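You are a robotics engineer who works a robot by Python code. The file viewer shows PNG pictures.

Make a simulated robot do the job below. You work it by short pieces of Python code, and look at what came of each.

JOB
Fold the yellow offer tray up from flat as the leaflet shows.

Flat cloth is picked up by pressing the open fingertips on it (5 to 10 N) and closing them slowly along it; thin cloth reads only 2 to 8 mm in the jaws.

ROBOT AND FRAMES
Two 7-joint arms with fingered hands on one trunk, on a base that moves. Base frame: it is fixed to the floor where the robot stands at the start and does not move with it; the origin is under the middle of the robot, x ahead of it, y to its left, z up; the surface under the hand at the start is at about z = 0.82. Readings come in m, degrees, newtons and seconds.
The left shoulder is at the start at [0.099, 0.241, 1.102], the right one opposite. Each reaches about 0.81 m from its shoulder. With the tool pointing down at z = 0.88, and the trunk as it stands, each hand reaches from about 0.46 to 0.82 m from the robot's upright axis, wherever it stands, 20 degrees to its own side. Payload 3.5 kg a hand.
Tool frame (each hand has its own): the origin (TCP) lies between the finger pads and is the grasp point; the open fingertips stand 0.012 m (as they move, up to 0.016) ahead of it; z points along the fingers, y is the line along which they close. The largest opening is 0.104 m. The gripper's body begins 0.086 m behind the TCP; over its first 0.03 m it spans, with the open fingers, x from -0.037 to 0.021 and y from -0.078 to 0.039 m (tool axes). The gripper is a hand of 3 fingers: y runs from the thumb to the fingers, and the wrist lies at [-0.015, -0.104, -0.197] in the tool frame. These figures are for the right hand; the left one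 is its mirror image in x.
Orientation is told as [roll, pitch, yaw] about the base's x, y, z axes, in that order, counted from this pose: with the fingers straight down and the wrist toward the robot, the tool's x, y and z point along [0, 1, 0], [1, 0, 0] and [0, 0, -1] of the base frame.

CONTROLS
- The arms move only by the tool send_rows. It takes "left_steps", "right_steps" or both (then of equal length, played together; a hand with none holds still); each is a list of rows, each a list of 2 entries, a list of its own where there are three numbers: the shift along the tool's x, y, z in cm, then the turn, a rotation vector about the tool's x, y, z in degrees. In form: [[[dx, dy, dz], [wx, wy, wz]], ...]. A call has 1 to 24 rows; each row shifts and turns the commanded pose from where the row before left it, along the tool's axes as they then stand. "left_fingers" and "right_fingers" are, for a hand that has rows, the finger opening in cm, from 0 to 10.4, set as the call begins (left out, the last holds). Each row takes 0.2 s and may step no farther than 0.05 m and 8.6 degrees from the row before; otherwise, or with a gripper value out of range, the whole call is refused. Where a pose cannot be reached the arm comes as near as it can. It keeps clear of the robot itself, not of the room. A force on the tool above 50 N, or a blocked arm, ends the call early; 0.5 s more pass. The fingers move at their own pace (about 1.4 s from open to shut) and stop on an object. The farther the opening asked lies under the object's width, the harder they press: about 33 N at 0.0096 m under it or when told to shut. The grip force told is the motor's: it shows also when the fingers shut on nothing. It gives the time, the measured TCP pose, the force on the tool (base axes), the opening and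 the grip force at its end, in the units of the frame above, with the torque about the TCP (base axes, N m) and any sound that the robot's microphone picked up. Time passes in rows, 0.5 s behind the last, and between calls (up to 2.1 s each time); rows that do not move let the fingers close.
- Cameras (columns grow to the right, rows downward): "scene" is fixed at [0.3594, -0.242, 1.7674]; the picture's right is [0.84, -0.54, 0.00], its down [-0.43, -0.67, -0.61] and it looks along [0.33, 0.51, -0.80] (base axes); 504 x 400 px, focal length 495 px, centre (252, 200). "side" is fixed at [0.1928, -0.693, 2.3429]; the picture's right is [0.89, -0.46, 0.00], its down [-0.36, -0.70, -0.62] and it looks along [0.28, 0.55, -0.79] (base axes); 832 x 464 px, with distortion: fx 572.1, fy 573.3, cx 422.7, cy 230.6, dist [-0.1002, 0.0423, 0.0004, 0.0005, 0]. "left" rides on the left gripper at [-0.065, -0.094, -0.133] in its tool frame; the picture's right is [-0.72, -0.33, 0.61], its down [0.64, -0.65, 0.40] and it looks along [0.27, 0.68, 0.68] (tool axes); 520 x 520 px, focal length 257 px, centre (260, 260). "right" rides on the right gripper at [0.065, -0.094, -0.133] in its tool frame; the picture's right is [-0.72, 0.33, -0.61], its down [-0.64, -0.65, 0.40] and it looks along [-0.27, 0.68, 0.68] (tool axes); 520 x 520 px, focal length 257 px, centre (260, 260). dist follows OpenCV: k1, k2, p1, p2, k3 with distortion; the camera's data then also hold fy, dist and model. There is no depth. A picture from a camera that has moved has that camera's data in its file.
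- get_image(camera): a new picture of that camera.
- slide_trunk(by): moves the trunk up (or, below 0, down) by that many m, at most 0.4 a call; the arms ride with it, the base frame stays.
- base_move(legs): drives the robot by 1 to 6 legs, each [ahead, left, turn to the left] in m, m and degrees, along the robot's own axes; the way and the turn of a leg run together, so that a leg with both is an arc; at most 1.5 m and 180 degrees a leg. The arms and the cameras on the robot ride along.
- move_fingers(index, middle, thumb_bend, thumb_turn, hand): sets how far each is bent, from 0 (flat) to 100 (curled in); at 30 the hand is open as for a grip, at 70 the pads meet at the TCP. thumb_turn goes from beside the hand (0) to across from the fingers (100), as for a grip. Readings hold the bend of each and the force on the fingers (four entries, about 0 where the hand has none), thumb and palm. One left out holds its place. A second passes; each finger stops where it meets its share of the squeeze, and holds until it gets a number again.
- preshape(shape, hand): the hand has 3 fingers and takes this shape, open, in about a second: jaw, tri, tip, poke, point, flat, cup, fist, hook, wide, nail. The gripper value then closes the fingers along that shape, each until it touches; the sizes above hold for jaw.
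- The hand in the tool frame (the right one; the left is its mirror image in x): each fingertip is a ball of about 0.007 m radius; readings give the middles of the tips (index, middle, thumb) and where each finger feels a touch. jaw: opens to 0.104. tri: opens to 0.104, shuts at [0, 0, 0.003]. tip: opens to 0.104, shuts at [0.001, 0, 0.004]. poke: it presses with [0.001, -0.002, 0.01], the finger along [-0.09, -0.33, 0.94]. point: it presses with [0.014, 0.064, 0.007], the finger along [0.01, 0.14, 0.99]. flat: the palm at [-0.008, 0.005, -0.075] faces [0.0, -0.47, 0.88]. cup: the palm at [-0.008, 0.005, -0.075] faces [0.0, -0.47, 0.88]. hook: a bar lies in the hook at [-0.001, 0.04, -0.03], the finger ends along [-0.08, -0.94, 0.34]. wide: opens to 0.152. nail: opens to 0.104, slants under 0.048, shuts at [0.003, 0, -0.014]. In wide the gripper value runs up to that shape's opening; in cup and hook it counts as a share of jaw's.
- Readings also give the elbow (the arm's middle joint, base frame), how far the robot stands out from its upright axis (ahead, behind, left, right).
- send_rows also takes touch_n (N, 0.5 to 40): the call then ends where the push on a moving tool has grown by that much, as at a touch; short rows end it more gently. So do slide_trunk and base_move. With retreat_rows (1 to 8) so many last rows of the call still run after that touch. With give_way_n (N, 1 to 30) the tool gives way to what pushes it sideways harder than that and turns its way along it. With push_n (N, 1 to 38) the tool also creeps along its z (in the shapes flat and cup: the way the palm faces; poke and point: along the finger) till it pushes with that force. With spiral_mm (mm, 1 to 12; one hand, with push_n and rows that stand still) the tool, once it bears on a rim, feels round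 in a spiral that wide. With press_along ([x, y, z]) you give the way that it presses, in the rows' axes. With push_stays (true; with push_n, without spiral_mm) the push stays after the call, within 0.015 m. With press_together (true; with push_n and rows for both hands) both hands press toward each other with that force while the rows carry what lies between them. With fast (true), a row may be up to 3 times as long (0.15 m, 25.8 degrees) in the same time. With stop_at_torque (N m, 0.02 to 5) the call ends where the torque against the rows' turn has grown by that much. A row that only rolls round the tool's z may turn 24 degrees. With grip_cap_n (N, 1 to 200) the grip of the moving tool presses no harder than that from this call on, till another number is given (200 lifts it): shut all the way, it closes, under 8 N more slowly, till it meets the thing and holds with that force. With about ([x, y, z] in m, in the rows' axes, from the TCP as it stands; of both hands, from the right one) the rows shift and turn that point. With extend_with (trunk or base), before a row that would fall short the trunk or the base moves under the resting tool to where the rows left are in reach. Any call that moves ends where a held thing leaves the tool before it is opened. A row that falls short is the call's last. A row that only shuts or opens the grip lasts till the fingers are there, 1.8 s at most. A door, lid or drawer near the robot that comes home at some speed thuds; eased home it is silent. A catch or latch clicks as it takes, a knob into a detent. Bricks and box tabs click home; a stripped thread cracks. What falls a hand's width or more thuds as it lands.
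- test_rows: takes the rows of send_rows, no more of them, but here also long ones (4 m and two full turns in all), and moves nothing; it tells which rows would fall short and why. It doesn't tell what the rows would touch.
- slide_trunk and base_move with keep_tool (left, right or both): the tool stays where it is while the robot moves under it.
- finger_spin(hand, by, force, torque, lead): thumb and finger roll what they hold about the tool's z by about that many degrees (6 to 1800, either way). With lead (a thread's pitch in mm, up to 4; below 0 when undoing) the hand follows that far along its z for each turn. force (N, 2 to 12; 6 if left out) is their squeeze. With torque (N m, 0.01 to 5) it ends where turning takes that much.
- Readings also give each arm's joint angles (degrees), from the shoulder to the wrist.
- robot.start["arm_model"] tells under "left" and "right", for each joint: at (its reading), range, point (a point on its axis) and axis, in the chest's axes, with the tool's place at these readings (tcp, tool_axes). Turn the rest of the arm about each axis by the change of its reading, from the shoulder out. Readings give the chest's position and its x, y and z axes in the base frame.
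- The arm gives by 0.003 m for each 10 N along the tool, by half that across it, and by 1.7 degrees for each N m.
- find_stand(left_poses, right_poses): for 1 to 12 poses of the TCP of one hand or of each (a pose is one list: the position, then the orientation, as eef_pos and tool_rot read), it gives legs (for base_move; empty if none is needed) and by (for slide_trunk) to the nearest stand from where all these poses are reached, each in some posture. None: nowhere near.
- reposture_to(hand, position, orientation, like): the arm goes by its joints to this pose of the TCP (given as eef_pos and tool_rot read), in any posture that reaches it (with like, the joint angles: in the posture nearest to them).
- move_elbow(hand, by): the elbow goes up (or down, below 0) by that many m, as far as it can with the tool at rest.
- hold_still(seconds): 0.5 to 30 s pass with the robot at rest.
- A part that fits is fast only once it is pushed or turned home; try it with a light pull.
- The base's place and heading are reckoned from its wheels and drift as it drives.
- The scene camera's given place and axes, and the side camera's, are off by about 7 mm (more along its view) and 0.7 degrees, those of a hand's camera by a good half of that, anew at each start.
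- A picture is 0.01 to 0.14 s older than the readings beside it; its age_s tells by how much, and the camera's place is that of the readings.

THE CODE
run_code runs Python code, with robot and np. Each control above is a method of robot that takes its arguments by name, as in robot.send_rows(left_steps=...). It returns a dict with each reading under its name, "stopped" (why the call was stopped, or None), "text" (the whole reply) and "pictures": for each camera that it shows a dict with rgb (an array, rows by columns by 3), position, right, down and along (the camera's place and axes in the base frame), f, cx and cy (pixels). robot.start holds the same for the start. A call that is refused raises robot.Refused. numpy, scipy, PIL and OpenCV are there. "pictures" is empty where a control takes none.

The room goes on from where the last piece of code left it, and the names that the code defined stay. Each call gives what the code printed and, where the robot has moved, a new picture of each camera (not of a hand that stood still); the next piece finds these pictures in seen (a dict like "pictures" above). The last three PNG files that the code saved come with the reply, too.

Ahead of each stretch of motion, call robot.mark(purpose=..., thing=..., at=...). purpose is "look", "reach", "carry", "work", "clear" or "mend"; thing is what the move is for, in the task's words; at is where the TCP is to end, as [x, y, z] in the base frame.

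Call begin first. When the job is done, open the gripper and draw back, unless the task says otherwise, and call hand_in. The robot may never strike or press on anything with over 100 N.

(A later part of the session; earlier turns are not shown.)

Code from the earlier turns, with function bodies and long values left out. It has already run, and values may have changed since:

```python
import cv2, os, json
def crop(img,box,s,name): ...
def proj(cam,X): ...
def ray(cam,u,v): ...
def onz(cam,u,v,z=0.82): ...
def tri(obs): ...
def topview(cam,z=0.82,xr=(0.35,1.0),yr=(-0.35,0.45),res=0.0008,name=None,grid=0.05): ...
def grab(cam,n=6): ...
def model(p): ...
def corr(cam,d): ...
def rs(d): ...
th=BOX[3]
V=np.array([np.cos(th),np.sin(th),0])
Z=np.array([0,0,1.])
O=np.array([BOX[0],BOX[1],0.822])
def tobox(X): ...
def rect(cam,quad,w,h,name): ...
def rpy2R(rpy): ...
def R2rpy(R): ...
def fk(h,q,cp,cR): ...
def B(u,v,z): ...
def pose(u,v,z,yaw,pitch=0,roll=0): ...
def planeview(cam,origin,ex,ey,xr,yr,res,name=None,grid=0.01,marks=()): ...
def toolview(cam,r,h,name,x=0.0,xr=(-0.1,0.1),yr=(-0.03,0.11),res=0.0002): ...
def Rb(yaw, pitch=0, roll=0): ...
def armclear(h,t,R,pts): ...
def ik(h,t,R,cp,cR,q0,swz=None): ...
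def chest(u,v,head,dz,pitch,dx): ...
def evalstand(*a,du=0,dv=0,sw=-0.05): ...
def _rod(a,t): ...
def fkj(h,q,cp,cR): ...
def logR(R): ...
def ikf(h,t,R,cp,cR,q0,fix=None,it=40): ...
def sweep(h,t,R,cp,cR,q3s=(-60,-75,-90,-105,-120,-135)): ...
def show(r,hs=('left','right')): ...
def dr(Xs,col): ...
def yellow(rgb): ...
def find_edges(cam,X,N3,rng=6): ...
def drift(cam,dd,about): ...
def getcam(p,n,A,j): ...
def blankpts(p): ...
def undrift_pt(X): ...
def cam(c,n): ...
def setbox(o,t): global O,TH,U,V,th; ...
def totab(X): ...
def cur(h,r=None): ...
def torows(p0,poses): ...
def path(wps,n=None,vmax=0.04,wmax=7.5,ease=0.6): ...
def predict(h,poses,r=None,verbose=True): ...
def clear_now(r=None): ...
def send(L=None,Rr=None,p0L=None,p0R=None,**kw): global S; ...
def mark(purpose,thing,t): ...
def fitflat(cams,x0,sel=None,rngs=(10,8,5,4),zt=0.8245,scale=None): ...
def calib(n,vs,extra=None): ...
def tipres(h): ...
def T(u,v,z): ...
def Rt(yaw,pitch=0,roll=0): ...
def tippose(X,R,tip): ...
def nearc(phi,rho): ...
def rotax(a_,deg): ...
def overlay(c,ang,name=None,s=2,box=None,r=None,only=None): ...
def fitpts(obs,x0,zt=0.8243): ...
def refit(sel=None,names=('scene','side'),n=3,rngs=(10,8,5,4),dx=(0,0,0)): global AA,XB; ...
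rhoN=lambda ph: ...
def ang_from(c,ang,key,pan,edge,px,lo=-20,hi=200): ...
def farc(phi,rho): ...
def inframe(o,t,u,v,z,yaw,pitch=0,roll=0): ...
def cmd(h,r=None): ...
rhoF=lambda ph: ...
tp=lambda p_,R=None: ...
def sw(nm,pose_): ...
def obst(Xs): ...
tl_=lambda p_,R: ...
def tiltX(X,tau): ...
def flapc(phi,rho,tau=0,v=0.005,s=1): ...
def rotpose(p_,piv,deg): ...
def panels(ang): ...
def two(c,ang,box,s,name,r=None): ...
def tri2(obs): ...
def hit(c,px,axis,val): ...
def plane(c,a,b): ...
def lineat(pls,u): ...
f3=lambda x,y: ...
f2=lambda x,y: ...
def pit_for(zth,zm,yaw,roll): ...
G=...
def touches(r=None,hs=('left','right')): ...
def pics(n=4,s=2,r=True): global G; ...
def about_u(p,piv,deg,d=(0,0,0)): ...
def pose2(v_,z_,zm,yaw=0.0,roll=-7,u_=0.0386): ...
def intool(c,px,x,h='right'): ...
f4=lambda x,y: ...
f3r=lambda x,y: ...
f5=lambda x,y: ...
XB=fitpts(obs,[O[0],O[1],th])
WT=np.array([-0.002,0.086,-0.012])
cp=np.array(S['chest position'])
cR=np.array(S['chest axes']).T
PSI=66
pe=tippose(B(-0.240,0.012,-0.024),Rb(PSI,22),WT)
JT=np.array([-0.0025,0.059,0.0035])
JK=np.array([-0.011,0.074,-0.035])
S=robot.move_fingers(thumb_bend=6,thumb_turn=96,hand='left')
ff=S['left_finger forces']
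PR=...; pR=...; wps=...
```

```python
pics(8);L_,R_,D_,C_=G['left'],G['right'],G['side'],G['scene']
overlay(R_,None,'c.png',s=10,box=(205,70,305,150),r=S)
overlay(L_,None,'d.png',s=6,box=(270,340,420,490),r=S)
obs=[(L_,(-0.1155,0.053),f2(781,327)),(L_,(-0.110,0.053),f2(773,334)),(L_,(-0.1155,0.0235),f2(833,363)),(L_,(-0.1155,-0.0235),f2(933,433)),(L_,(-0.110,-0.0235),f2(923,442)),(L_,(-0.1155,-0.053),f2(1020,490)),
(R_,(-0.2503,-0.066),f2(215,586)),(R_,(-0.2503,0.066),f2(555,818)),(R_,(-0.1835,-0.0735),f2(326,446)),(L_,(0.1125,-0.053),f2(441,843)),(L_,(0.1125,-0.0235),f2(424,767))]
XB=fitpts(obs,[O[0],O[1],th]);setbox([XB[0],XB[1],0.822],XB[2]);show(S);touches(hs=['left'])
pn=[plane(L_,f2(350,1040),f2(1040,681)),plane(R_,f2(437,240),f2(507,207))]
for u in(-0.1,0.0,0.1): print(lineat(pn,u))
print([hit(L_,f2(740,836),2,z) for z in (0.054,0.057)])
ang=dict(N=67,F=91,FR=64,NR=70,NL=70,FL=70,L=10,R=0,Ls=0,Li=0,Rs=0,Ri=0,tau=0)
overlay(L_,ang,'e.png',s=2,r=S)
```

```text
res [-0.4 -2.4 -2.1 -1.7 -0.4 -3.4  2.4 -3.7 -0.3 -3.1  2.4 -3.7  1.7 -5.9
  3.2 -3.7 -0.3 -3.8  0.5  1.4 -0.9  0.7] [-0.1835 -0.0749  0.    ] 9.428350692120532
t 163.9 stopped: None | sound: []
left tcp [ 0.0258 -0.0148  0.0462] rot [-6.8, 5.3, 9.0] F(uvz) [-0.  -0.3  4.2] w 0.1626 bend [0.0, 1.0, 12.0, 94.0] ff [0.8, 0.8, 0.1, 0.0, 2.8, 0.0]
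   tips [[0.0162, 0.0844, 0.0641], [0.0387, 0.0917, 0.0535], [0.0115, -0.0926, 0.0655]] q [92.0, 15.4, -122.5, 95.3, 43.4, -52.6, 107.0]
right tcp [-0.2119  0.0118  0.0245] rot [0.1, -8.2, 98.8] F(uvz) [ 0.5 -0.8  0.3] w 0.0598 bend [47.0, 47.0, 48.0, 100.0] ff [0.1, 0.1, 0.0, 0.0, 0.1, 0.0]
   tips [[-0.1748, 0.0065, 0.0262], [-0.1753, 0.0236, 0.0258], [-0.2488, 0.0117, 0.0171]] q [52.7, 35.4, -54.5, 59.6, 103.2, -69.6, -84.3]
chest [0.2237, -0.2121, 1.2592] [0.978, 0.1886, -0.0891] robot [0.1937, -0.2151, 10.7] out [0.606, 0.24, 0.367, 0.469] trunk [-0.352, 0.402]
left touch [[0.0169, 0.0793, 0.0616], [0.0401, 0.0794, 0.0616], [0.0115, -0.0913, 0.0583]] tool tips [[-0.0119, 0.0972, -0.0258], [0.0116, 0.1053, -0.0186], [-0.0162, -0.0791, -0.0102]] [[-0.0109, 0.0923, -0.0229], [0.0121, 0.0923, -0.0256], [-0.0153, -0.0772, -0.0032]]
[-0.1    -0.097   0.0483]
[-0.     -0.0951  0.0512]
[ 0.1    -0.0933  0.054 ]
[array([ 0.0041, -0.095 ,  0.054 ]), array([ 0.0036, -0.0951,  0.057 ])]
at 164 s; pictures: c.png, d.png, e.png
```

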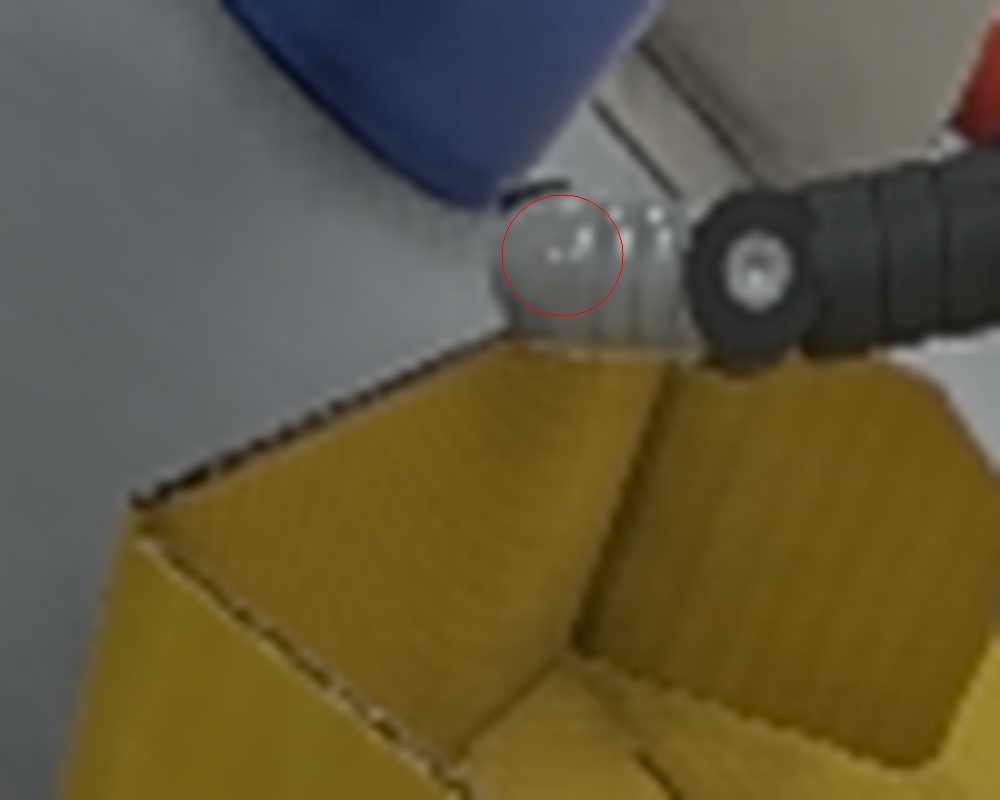

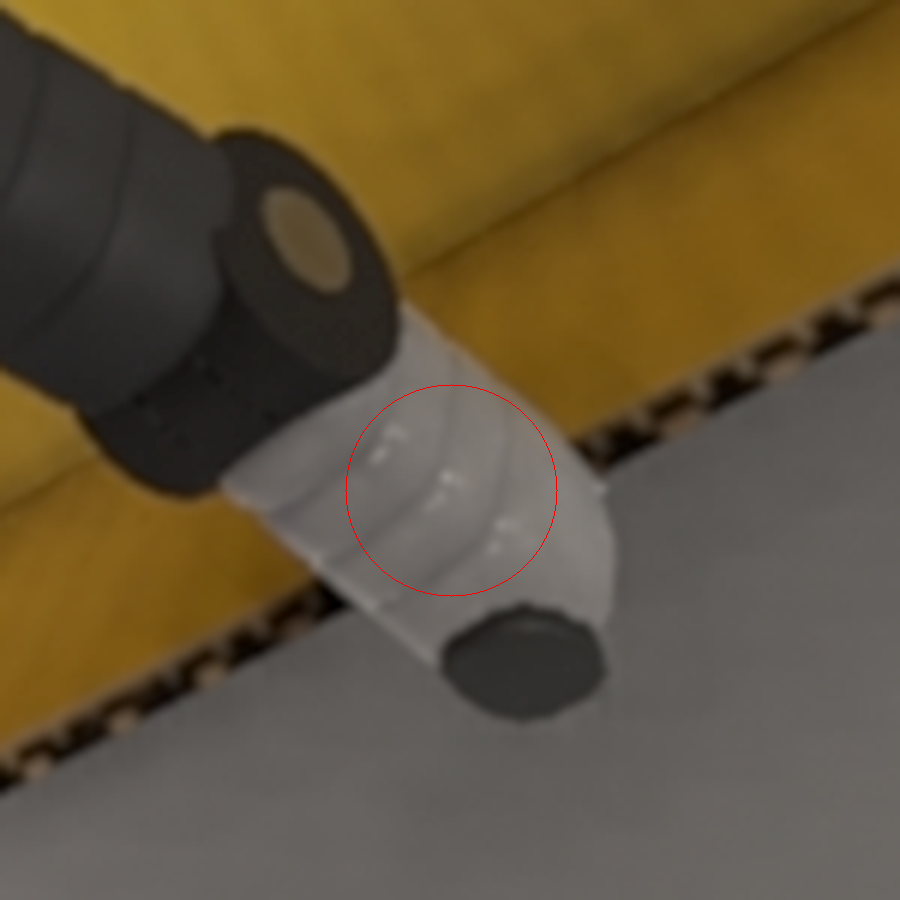

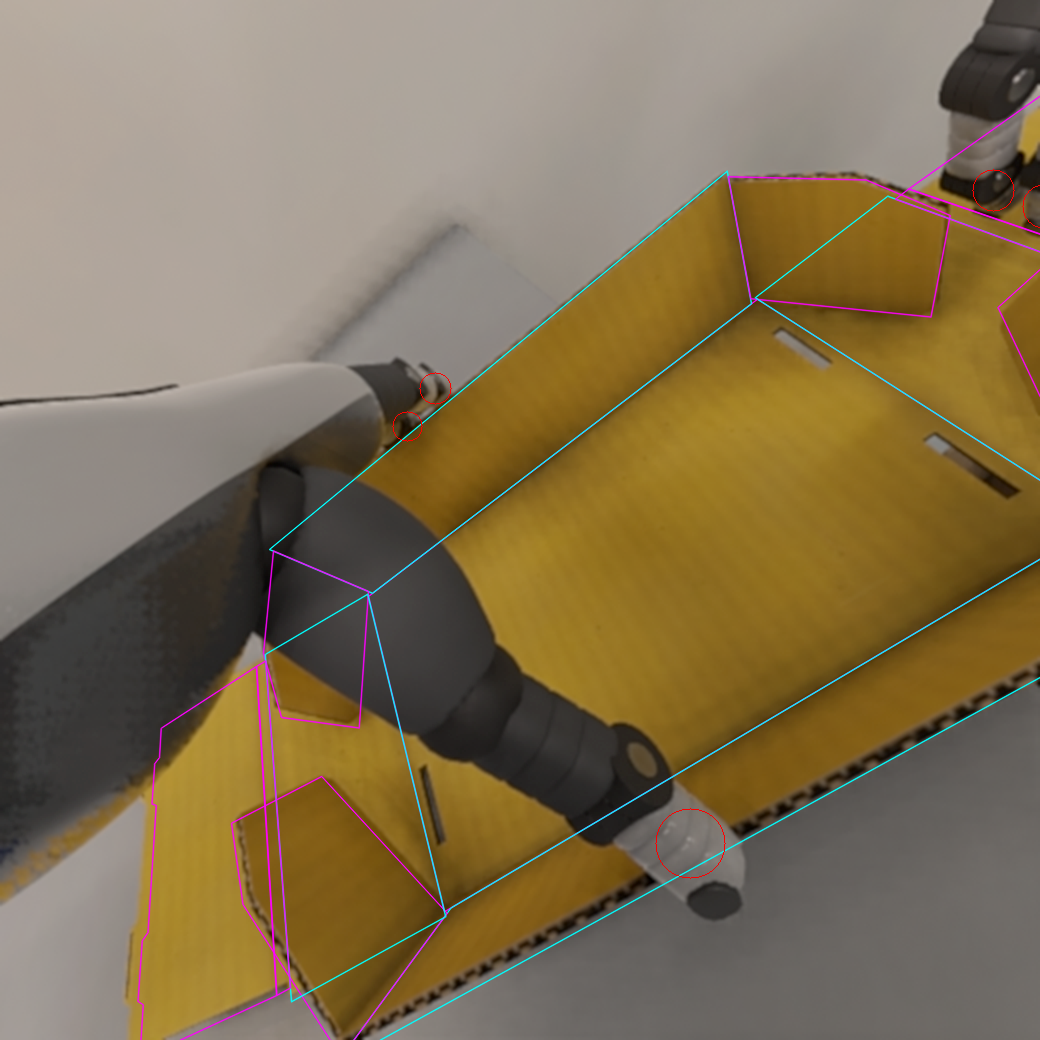

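```python
p0=cur('left');THc=np.array(S['left_fingertips'][2]);MFc=np.array(S['left_fingertips'][1]);th0=p0[0]+p0[1]@THc
pR=cur('right');pe=tippose(B(-0.240,0.005,-0.024),Rb(PSI,22),WT)
wps=[pR,(B(-0.268,0.0,0.026),Rb(83,11)),(B(-0.323,-0.022,0.002),Rb(73,17)),(B(-0.326,-0.030,-0.045),Rb(68,21)),pe]
PR=path(wps,vmax=0.028);n=len(PR)
sched=[(0.9,-0.001,-0.001),(1.6,0.0,-0.0015),(1.9,0.0025,-0.002),(2.1,0.005,-0.002),(2.2,0.007,-0.002),(2.2,0.008,-0.002)]
sched+= [sched[-1]]*(n-len(sched))
PLs=[about_u(p0,th0,a,(0,b,c)) for a,b,c in sched]
print('now',tobox(th0),tobox(p0[0]+p0[1]@MFc))
for t_,R_2 in PLs: print(tobox(t_+R_2@THc),tobox(t_+R_2@MFc))
for t_,R_2 in PR: print('tip',tobox(t_+R_2@JT),'knuckle',tobox(t_+R_2@JK))
o=predict('right',PR)
```

```text
now [ 0.0115 -0.0926  0.0655] [0.0387 0.0917 0.0535]
[ 0.0115 -0.0936  0.0645] [0.0387 0.0905 0.0496]
[ 0.0115 -0.0926  0.064 ] [0.0387 0.0913 0.0469]
[ 0.0115 -0.0901  0.0635] [0.0387 0.0937 0.0454]
[ 0.0115 -0.0876  0.0635] [0.0387 0.0962 0.0448]
[ 0.0115 -0.0856  0.0635] [0.0387 0.0981 0.0444]
[ 0.0115 -0.0846  0.0635] [0.0387 0.0991 0.0444]
[ 0.0115 -0.0846  0.0635] [0.0387 0.0991 0.0444]
[ 0.0115 -0.0846  0.0635] [0.0387 0.0991 0.0444]
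[ 0.0115 -0.0846  0.0635] [0.0387 0.0991 0.0444]
tip [-0.1682  0.0143  0.0311] knuckle [-0.1597  0.0232  0.0714]
tip [-0.1865  0.0128  0.0325] knuckle [-0.1789  0.0219  0.073 ]
tip [-0.209   0.0098  0.0338] knuckle [-0.2027  0.0191  0.0744]
tip [-0.2398  0.0045  0.0309] knuckle [-0.2359  0.0138  0.0719]
tip [-0.2663 -0.0019  0.0193] knuckle [-0.2651  0.0072  0.0605]
tip [-0.2719 -0.0056 -0.0003] knuckle [-0.2729  0.003   0.041 ]
tip [-0.2744 -0.0068 -0.0238] knuckle [-0.2771  0.0012  0.0175]
tip [-0.2696 -0.0052 -0.0382] knuckle [-0.2731  0.0026  0.0031]
tip [-0.2578 -0.0024 -0.0485] knuckle [-0.2617  0.0052 -0.0072]
right rows 9 min clear 0.280 wall at 0 max ik err 0.0001 end q [  30.   40.  -38.   48.  124.  -59. -107.] elbow [-0.59   -0.4223  0.2253]
at 164 s; pictures: none, as the robot has not moved
```

```python
mark('reach','right end wall of the yellow offer tray',PR[-1][0])
send(L=PLs,p0L=p0,Rr=PR,right_fingers=10.4);show(S);touches(hs=['left'])
ff=S['left_finger forces']
if S['stopped'] is None and ff[4]>3 and ff[0]+ff[1]>3:
    S=robot.preshape(shape='wide',hand='right');show(S);touches()
pics()
```

```text
t 165.0 stopped: stopped in row 3 (left hand): the held thing left the tool; the commanded pose is now the measured one | sound: []
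left tcp [ 0.0279 -0.0147  0.0403] rot [-7.1, 7.3, 9.0] F(uvz) [-0.  -0.4  0.1] w 0.1627 bend [0.0, 0.0, 14.0, 93.0] ff [0.0, 0.0, 0.1, 0.0, 0.0, 0.0]
   tips [[0.0197, 0.0876, 0.0554], [0.0398, 0.0937, 0.0445], [0.0153, -0.0897, 0.0578]] q [91.7, 15.1, -122.5, 93.6, 46.6, -51.2, 104.5]
right tcp [-0.2368  0.0086  0.0266] rot [-0.1, -9.3, 96.2] F(uvz) [-0.2 -0.   0.5] w 0.104 bend [30.0, 30.0, 33.0, 98.0] ff [0.0, 0.1, 0.0, 0.0, 0.1, 0.0]
   tips [[-0.1787, 0.0054, 0.0338], [-0.178, 0.0221, 0.0321], [-0.2954, 0.0049, 0.015]] q [50.0, 38.8, -51.5, 61.3, 104.8, -69.3, -85.1]
chest [0.2243, -0.2122, 1.2577] [0.9779, 0.1887, -0.0898] robot [0.1937, -0.215, 10.7] out [0.607, 0.24, 0.366, 0.485] trunk [-0.352, 0.402]
Traceback (most recent call last):
  File "code105", line 3, in <module>
    send(L=PLs,p0L=p0,Rr=PR,right_fingers=10.4);show(S);touches(hs=['left'])
                                                        ~~~~~~~^^^^^^^^^^^^^
  File "code85", line 5, in touches
    t,R=cur(h,r);print(h,'touch',[None if x is None else list(tobox(t+R@np.array(x))) for x in r[h+'_touch']],'tool tips',r[h+'_fingertips'],r[h+'_touch'])
                                                                                               ~^^^^^^^^^^^^
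KeyError: 'left_touch'
at 165 s; pictures: scene, right, left, side
```

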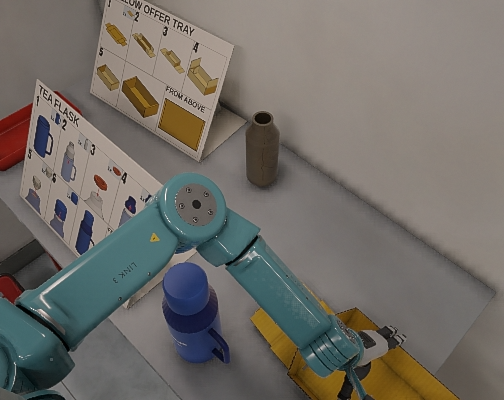

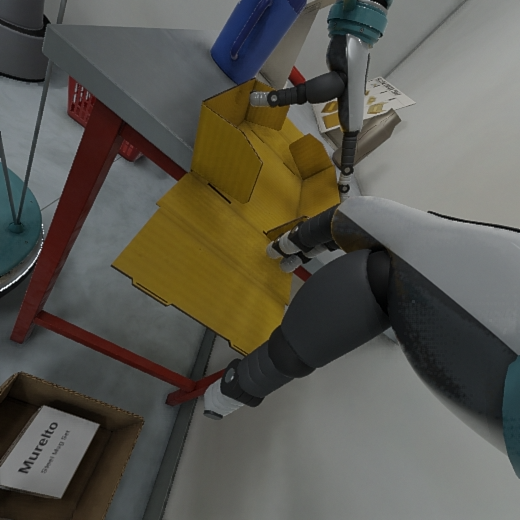

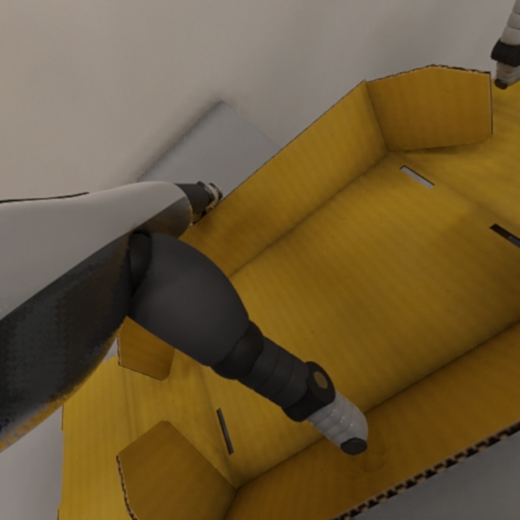

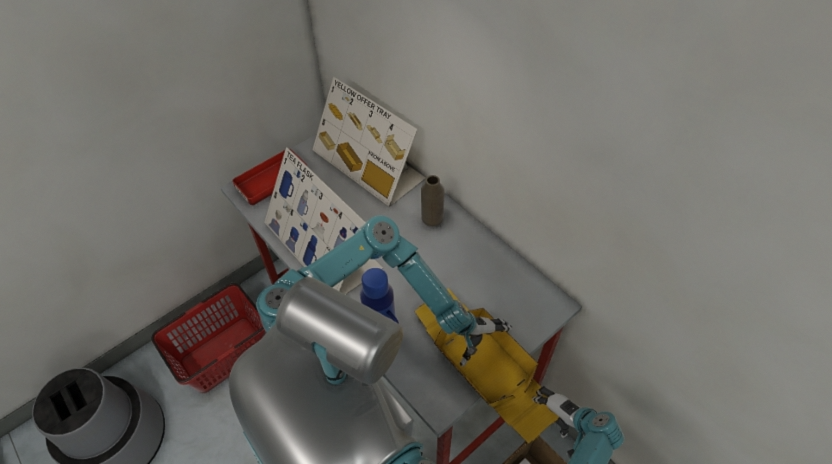

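```python
def touches(r=None,hs=('left','right')):
    r=r or S
    for h in hs:
        t,R=cur(h,r);tc=r.get(h+'_touch') or []
        print(h,'touch',[None if x is None else list(tobox(t+R@np.array(x))) for x in tc],'tool tips',r[h+'_fingertips'],tc)
pics(8);L_,R_,D_,C_=G['left'],G['right'],G['side'],G['scene']
overlay(D_,None,'e.png',s=6,box=(405,280,585,455))
```

```text
at 165 s; pictures: c.png, d.png, e.png
```

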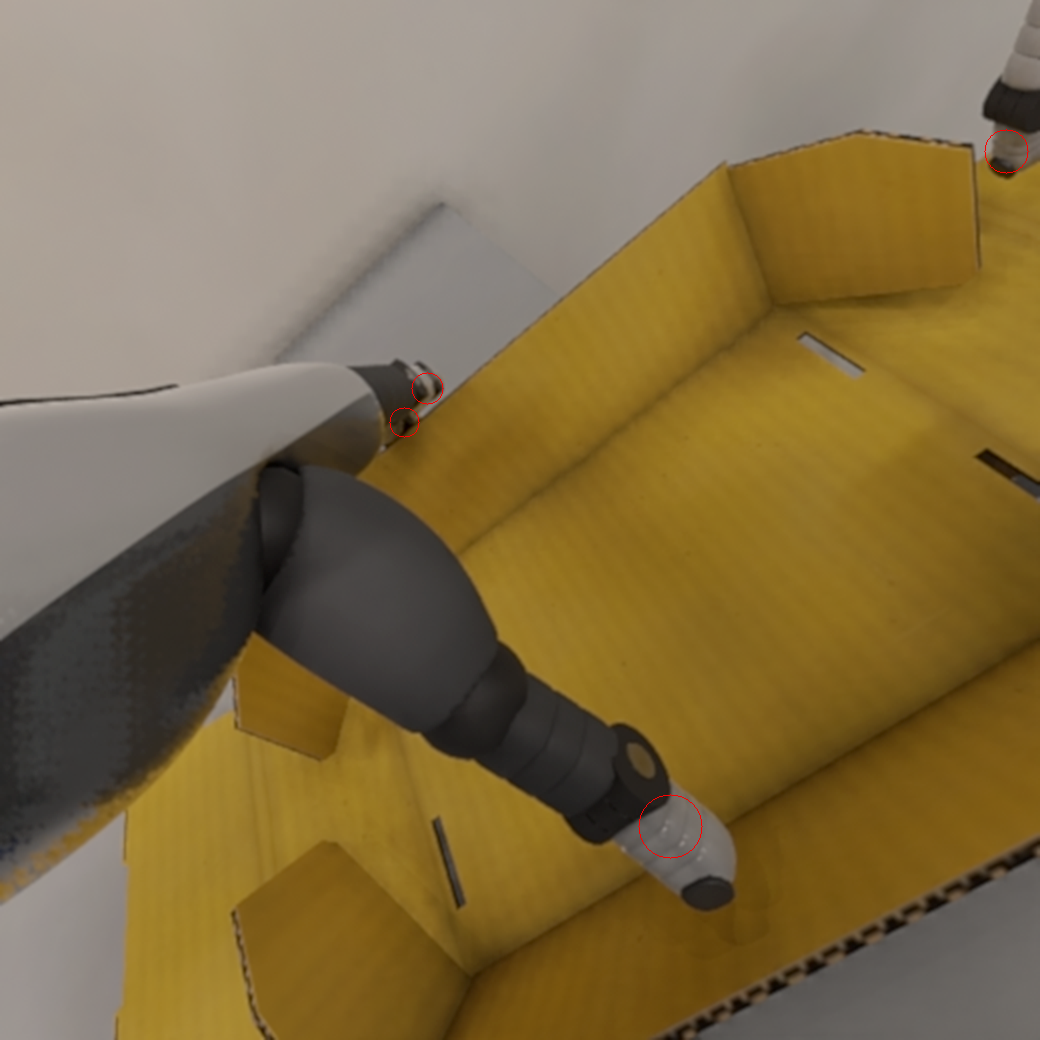

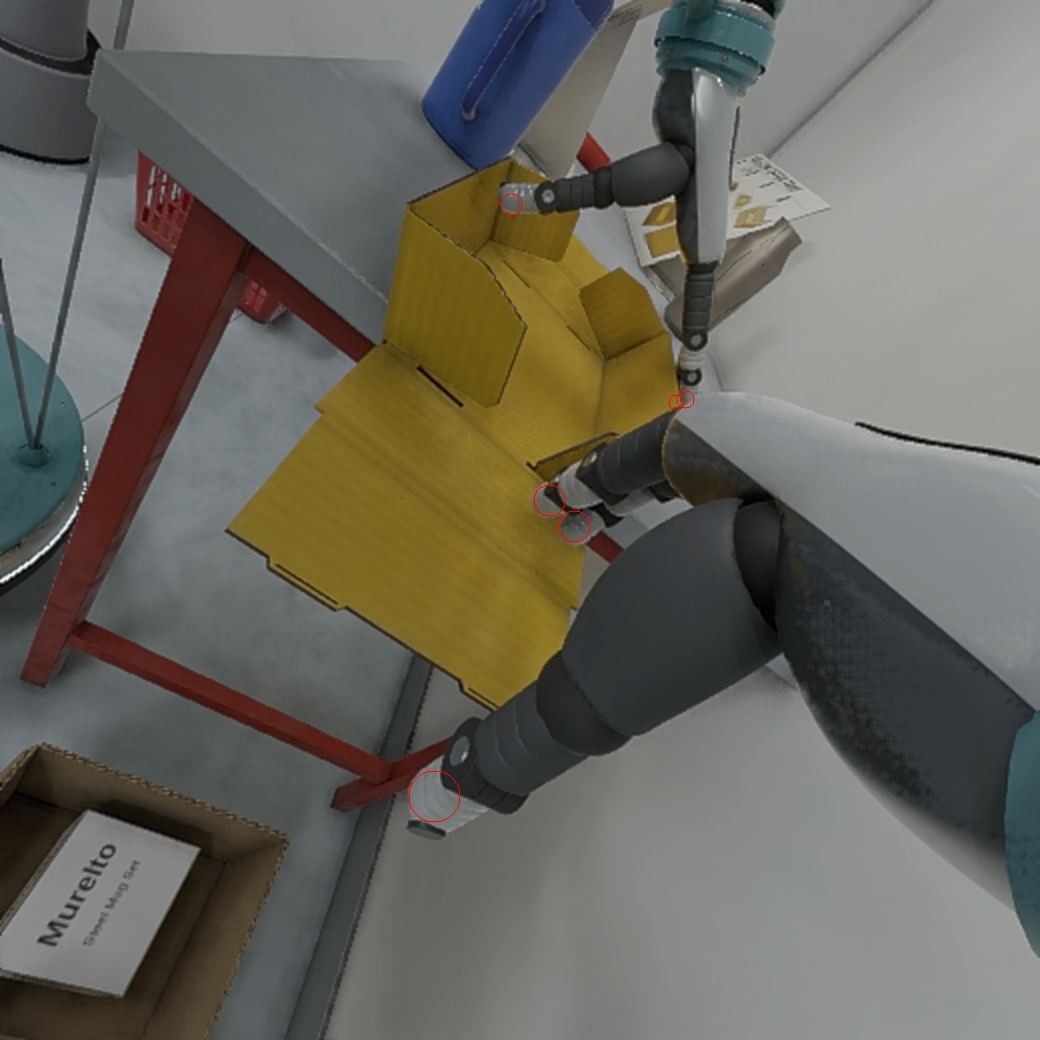

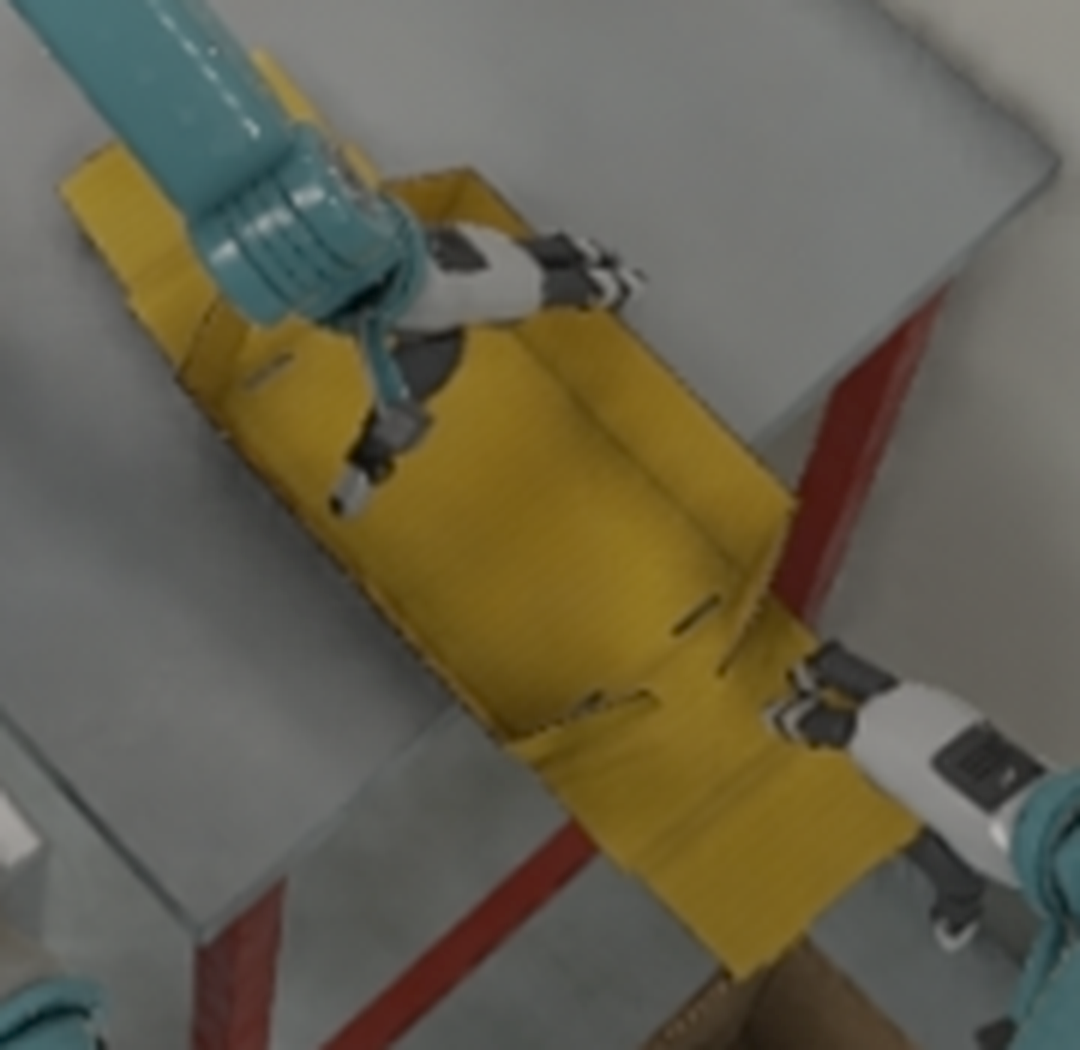

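```python
f6=lambda x,y:(405+x/6,280+y/6)
obs=[(L_,(-0.1155,0.053),f2(805,332)),(L_,(-0.110,0.053),f2(796,339)),(L_,(-0.1155,0.0235),f2(866,371)),(L_,(-0.1155,-0.0235),f2(986,448)),(L_,(-0.110,-0.0235),f2(975,457)),
(R_,(-0.2503,-0.066),f2(226,530)),(R_,(-0.1835,-0.0735),f2(314,406)),(R_,(-0.1835,0.0735),f2(578,608)),(L_,(0.1125,-0.053),f2(461,906)),(L_,(0.1125,-0.0235),f2(437,818)),(D_,(-0.2503,-0.066),f6(737,980)),(D_,(-0.1125,0.053),f6(718,597)),(D_,(0.1125,-0.053),f6(248,385))]
XB=fitpts(obs,[O[0],O[1],th],zt=0.8235);setbox([XB[0],XB[1],0.822],XB[2]);show(S)
print('far top',hit(L_,f2(724,163),0,-0.115),'near top',hit(R_,f2(406,203),0,-0.116),hit(L_,f2(1040,850),2,0.056),hit(L_,f2(690,1040),2,0.056))
print('far edge',[hit(L_,f2(450,398),2,z) for z in (0.056,0.06)])
print('left flap corner',hit(D_,f6(58,188),1,-0.066),hit(D_,f6(58,188),0,0.247),'L cam edge',[hit(L_,f2(125,930),0,u) for u in (0.24,0.245,0.249)])
print('table edge in box frame',tobox(T(-0.2525,-0.2,0)),tobox(T(-0.2525,0.0,0)),'flask',tobox(T(0.111,-0.243,0)))
ang=dict(N=67,F=70,FR=64,NR=70,NL=70,FL=70,L=10,R=0,Ls=0,Li=0,Rs=0,Ri=0,tau=0)
overlay(L_,ang,'c.png',s=2,r=S);overlay(R_,ang,'d.png',s=3,r=S,box=(100,50,400,400));overlay(D_,ang,'e.png',s=6,box=(405,280,585,455))
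```

```text
res [ 0.  -1.3 -1.4 -0.2 -0.5 -2.   0.8 -2.1 -1.8 -1.1  0.4 -3.3 -0.8 -2.
 -0.4 -0.4  1.9  0.4  0.5  0.6  1.1  0.  -0.1  0.2 -0.9  1.4] [-0.184  -0.0968  0.    ] 11.150797320553098
t 165.0 stopped: stopped in row 3 (left hand): the held thing left the tool; the commanded pose is now the measured one | sound: []
left tcp [0.0297 0.0079 0.0403] rot [-7.1, 7.3, 9.0] F(uvz) [-0.  -0.4  0.1] w 0.1627 bend [0.0, 0.0, 14.0, 93.0] ff [0.0, 0.0, 0.1, 0.0, 0.0, 0.0]
   tips [[0.0185, 0.11, 0.0554], [0.0384, 0.1166, 0.0445], [0.0194, -0.0674, 0.0578]] q [91.7, 15.1, -122.5, 93.6, 46.6, -51.2, 104.5]
right tcp [-0.2356  0.0233  0.0266] rot [-0.1, -9.3, 96.2] F(uvz) [-0.2 -0.   0.5] w 0.104 bend [30.0, 30.0, 33.0, 98.0] ff [0.0, 0.1, 0.0, 0.0, 0.1, 0.0]
   tips [[-0.1773, 0.0218, 0.0338], [-0.1772, 0.0386, 0.0321], [-0.294, 0.0178, 0.015]] q [50.0, 38.8, -51.5, 61.3, 104.8, -69.3, -85.1]
chest [0.2243, -0.2122, 1.2577] [0.9779, 0.1887, -0.0898] robot [0.1937, -0.215, 10.7] out [0.607, 0.24, 0.366, 0.485] trunk [-0.352, 0.402]
far top [-0.115   0.088   0.0613] near top [-0.116  -0.0942  0.0591] [-0.0333 -0.0971  0.056 ] [ 0.0369 -0.0974  0.056 ]
far edge [array([0.0122, 0.0942, 0.056 ]), array([0.0114, 0.089 , 0.06  ])]
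left flap corner [ 0.2397 -0.066   0.0433] [ 0.247  -0.0607  0.0279] L cam edge [array([0.24  , 0.    , 0.0349]), array([0.245 , 0.0015, 0.0319]), array([0.249 , 0.0027, 0.0295])]
table edge in box frame [-0.0729 -0.1002  0.    ] [-0.0643  0.0996  0.    ] flask [ 0.2884 -0.1588  0.    ]
at 165 s; pictures: c.png, d.png, e.png
```

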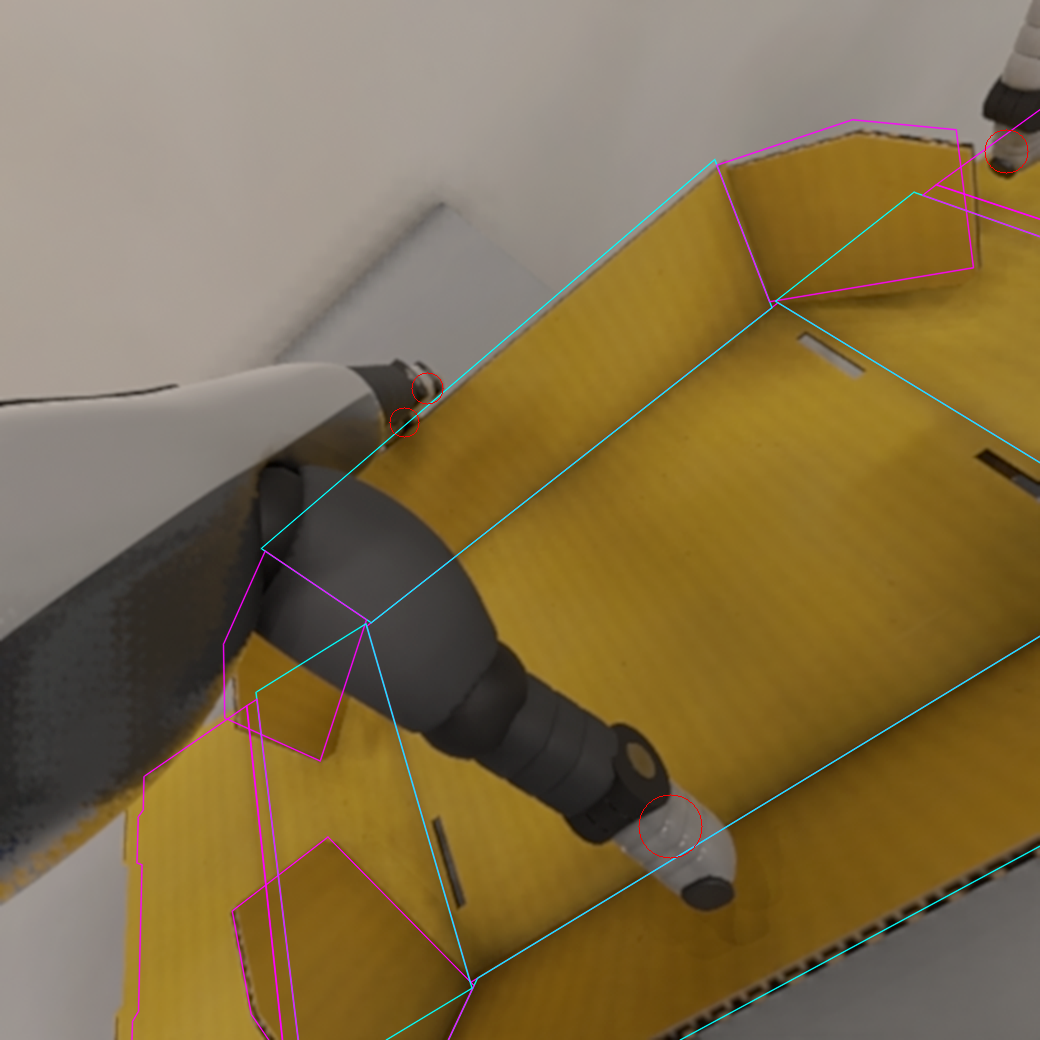

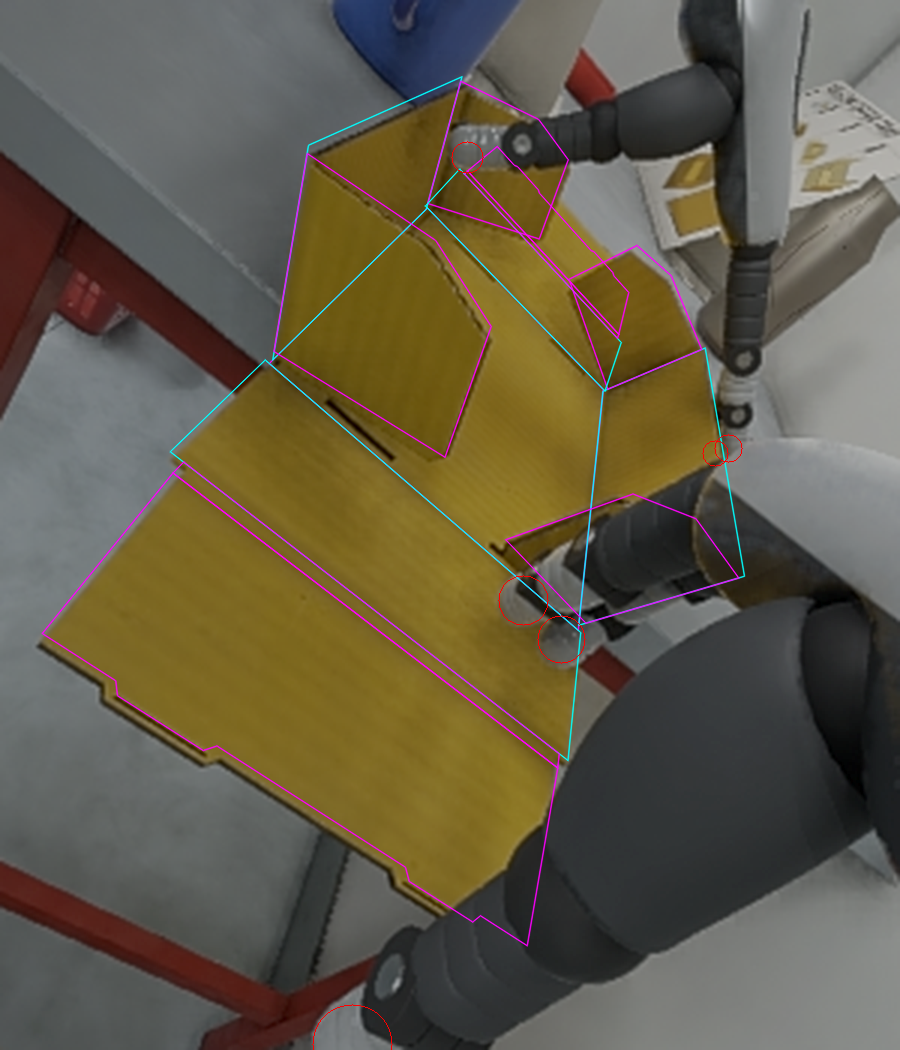

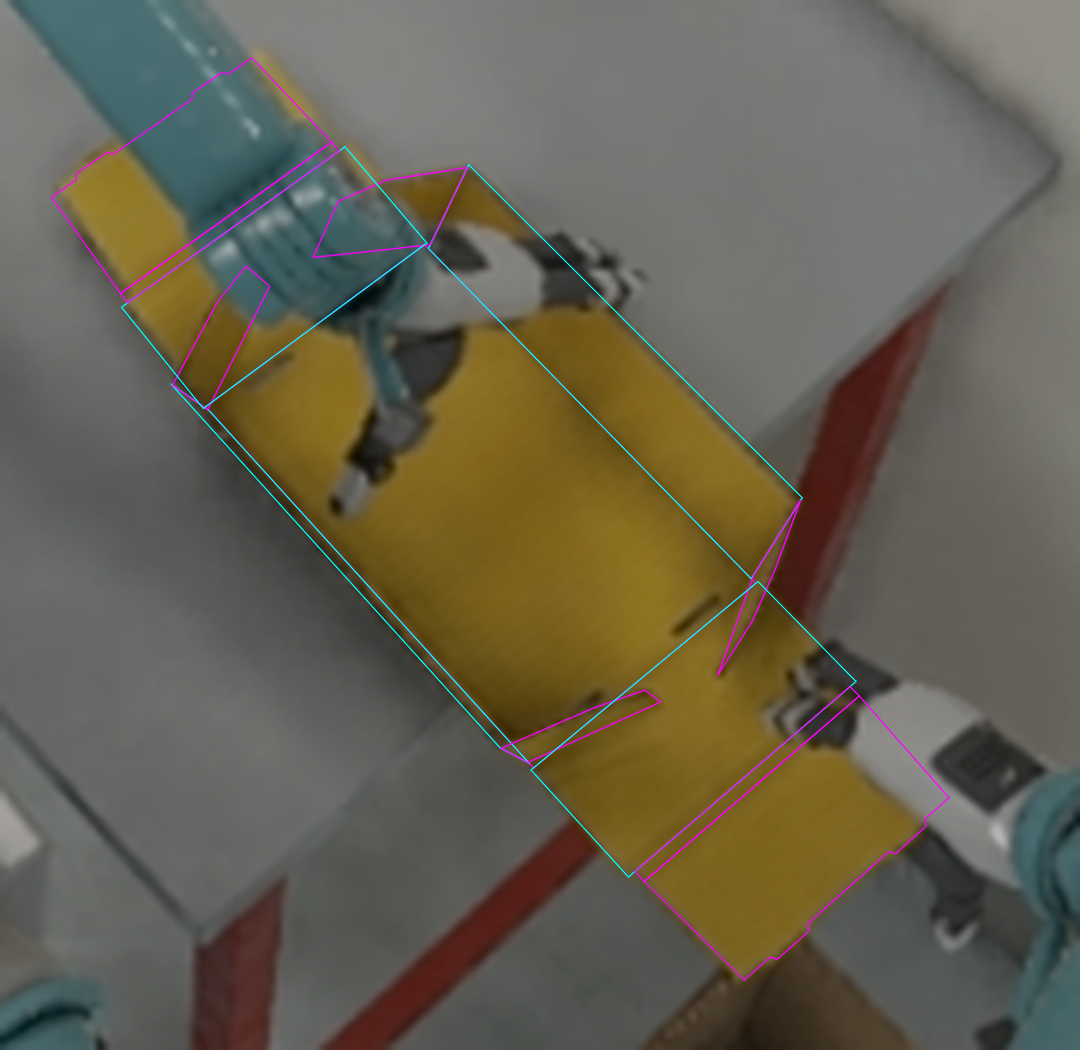

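```python
def handcaps(h,w):
    sx=1 if h=='right' else -1;W=[0,0.06,0.104,0.152];I=lambda *a:np.interp(w,W,a)
    yt=I(0.007,0.0372,0.059,0.086);zt=I(0.004,0.004,0.0035,-0.012)
    C={}
    for nm,x0,x1,py,pz in(('idx',0.011,0.006,I(.032,.044,.052,.060),I(-.033,-.037,-.040,-.046)),('mid',-0.013,-0.011,I(.040,.053,.064,.068),I(-.030,-.035,-.038,-.045))):
        tip=np.array([x1*sx,yt,zt]);pip=np.array([(x0+x1)/2*sx,py,pz]);mcp=np.array([x0*sx,0.022,-0.078])
        C[nm+'_tip']=(tip,tip,0.007);C[nm+'_dist']=(tip+(pip-tip)*0.25,pip,0.0085);C[nm+'_prox']=(pip,mcp,0.0105)
    tt=np.array([0,-I(.008,.0376,.060,.084),I(.003,.003,.002,-.012)]);ip=np.array([0,-I(.020,.042,.058,.073),I(-.012,-.016,-.017,-.028)]);mc=np.array([0,-I(.038,.044,.049,.054),I(-.040,-.048,-.050,-.056)]);bs=np.array([-0.003*sx,-0.035,-0.095])
    C['th_tip']=(tt,tt,0.008);C['th_dist']=(tt+(ip-tt)*.4,ip,0.0095);C['th_mid']=(ip,mc,0.0105);C['th_base']=(mc+(bs-mc)*.3,bs,0.017)
    C['body']=(np.array([-0.004*sx,0.012,-0.102]),np.array([-0.012*sx,-0.07,-0.16]),0.028)
    C['wrist']=(np.array([-0.014*sx,-0.085,-0.175]),np.array([-0.015*sx,-0.104,-0.197]),0.05)
    C['cam']=(np.array([0.065*sx,-0.094,-0.133]),np.array([0.07*sx,-0.10,-0.145]),0.022)
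    return C
def handpts(h,w,p):
    return {k:(np.array([p[0]+p[1]@(a+(b-a)*s_) for s_ in np.linspace(0,1,1 if np.allclose(a,b) else 9)]),r_) for k,(a,b,r_) in handcaps(h,w).items()}
def dpoly(X,Pn):
    n=np.cross(Pn[1]-Pn[0],Pn[-1]-Pn[0]);n/=np.linalg.norm(n);e1=(Pn[1]-Pn[0])/np.linalg.norm(Pn[1]-Pn[0]);e2=np.cross(n,e1)
    P2=np.c_[(Pn-Pn[0])@e1,(Pn-Pn[0])@e2].astype('f4')*1000;out=[]
    for x in X:
        d=cv2.pointPolygonTest(P2,(float((x-Pn[0])@e1*1000),float((x-Pn[0])@e2*1000)),True)/1000
        out.append(np.hypot(min(d,0),(x-Pn[0])@n))
    return np.array(out)
def pclear(h,w,p,ang,lim=0.006,skip=()):
    H=handpts(h,w,p);out=[]
    for k,Pn in panels(ang).items():
        if k in skip: continue
        b=min(((dpoly(X,Pn).min()-r_-0.001),nm) for nm,(X,r_) in H.items())
        if b[0]<lim: out.append((k,b[1],round(float(b[0]),4)))
    for nm,(X,r_) in H.items():
        tt=np.array([totab(x) for x in X]);m=(tt[:,0]>-0.2525-r_)&(tt[:,1]>-0.338-r_)
        if m.any() and (tt[m,2]-r_).min()<lim: out.append(('table',nm,round(float((tt[m,2]-r_).min()),4)))
    return out
def hh(wl,pl,wr,pr):
    A=handpts('left',wl,pl);Bq=handpts('right',wr,pr)
    return min((round(float(np.linalg.norm(X[:,None]-Y[None],axis=2).min()-r1-r2),3),a,b) for a,(X,r1) in A.items() for b,(Y,r2) in Bq.items())
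tipT=lambda w:handcaps('right',w)['th_tip'][0]
def tipF(w,h='right'): C=handcaps(h,w);return (C['idx_tip'][0]+C['mid_tip'][0])/2
ANG=dict(N=68,F=72,FR=64,NR=70,NL=70,FL=70,L=13,R=0,Ls=0,Li=0,Rs=0,Ri=0,tau=0)
cp=np.array(S['chest position']);cR=np.array(S['chest axes']).T
for yaw in(-20,-28):
  for vt in (0.016,0.02):
    pH=tippose(B(0.008,vt,0.0103),Rb(yaw,18),tipT(0.104));pH2=tippose(B(0.008,vt,0.0103),Rb(yaw,18),tipT(0.075))
    pT=tippose(B(-0.103,-0.085,0.051),Rb(22,33),tipT(0.07))
    print(yaw,vt,'open',pclear('left',0.104,pH,ANG,0.012),'| closed',pclear('left',0.075,pH2,{**ANG,'F':90,'R':90,'Rs':45,'Ri':45,'FR':90,'NR':90},0.02),'| hands',hh(0.075,pH2,0.07,pT),hh(0.075,pH2,0.04,tippose(B(-0.07,0,0.06),Rb(90,10),tipF(0.04))))
  print(sweep('left',pH[0],pH[1],cp,cR,q3s=(-105,-120,-135)))
for nm,p in [('scoop',tippose(B(-0.236,-0.047,-0.034),Rb(22,27),tipF(0.152))),('T1',pT)]:
    print(nm,tobox(p[0]),robot.test_rows(right_steps=torows(cur('right'),[p]))['text'][:200].split('\n')[0],sweep('right',p[0],p[1],cp,cR,q3s=(-45,-70)))
```

```text
-20 0.016 open [('floor', 'th_tip', -0.001), ('F', 'idx_dist', 0.0098), ('table', 'th_tip', 0.0023), ('table', 'th_dist', 0.0083)] | closed [('floor', 'th_tip', -0.001), ('F', 'idx_dist', 0.0053), ('table', 'th_tip', 0.0023), ('table', 'th_dist', 0.0078), ('table', 'th_mid', 0.0172)] | hands (0.037, 'cam', 'idx_prox') (0.033, 'body', 'mid_prox')
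-20 0.02 open [('floor', 'th_tip', -0.001), ('table', 'th_tip', 0.0023), ('table', 'th_dist', 0.0083)] | closed [('floor', 'th_tip', -0.001), ('F', 'idx_prox', 0.0082), ('table', 'th_tip', 0.0023), ('table', 'th_dist', 0.0078), ('table', 'th_mid', 0.0172)] | hands (0.035, 'cam', 'idx_prox') (0.035, 'body', 'mid_prox')
[(-0.011, 'flask', array([  71,   16, -105,   84,    5,  -50,   91]), array([ 0.3 , -0.16,  0.3 ])), (0.022, 'flask', array([  81,   12, -120,   84,    7,  -49,  106]), array([ 0.28, -0.14,  0.34])), (0.059, 'flask', array([  90,    5, -135,   84,    9,  -47,  123]), array([ 0.25, -0.13,  0.39]))]
-28 0.016 open [('floor', 'th_tip', -0.001), ('F', 'idx_dist', 0.0038), ('table', 'th_tip', 0.0023), ('table', 'th_dist', 0.0083)] | closed [('floor', 'th_tip', -0.001), ('F', 'idx_dist', 0.0002), ('Ri', 'idx_prox', 0.0116), ('table', 'th_tip', 0.0023), ('table', 'th_dist', 0.0078), ('table', 'th_mid', 0.0172)] | hands (0.051, 'cam', 'idx_prox') (0.03, 'body', 'mid_prox')
-28 0.02 open [('floor', 'th_tip', -0.001), ('F', 'idx_dist', 0.0073), ('table', 'th_tip', 0.0023), ('table', 'th_dist', 0.0083)] | closed [('floor', 'th_tip', -0.001), ('F', 'idx_dist', 0.0039), ('Ri', 'idx_prox', 0.014), ('table', 'th_tip', 0.0023), ('table', 'th_dist', 0.0078), ('table', 'th_mid', 0.0172)] | hands (0.049, 'cam', 'idx_prox') (0.032, 'body', 'mid_prox')
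[(-0.016, 'flask', array([  71,   17, -105,   83,    5,  -41,   86]), array([ 0.3 , -0.16,  0.31])), (0.018, 'flask', array([  81,   13, -120,   83,    4,  -40,  103]), array([ 0.29, -0.14,  0.35])), (0.054, 'flask', array([  90,    7, -135,   83,    2,  -40,  122]), array([ 0.26, -0.13,  0.39]))]
scoop [-0.2603 -0.1139 -0.0837] every row is in reach [(0.434, 'flask', array([ -5,  52, -45,  96, -88, -19, 130]), array([-0.46, -0.45,  0.23])), (0.434, 'flask', array([ 12,  58, -70,  96, -81, -31, 133]), array([-0.48, -0.4 ,  0.25]))]
T1 [-0.0902 -0.0532  0.0766] every row is in reach [(0.266, 'flask', array([  6,  35, -45, 123, -23, -41,  51]), array([-0.39, -0.4 ,  0.17])), (0.266, 'flask', array([ 27,  45, -70, 123, -31, -51,  76]), array([-0.43, -0.34,  0.22]))]
at 165 s; pictures: scene, side
```

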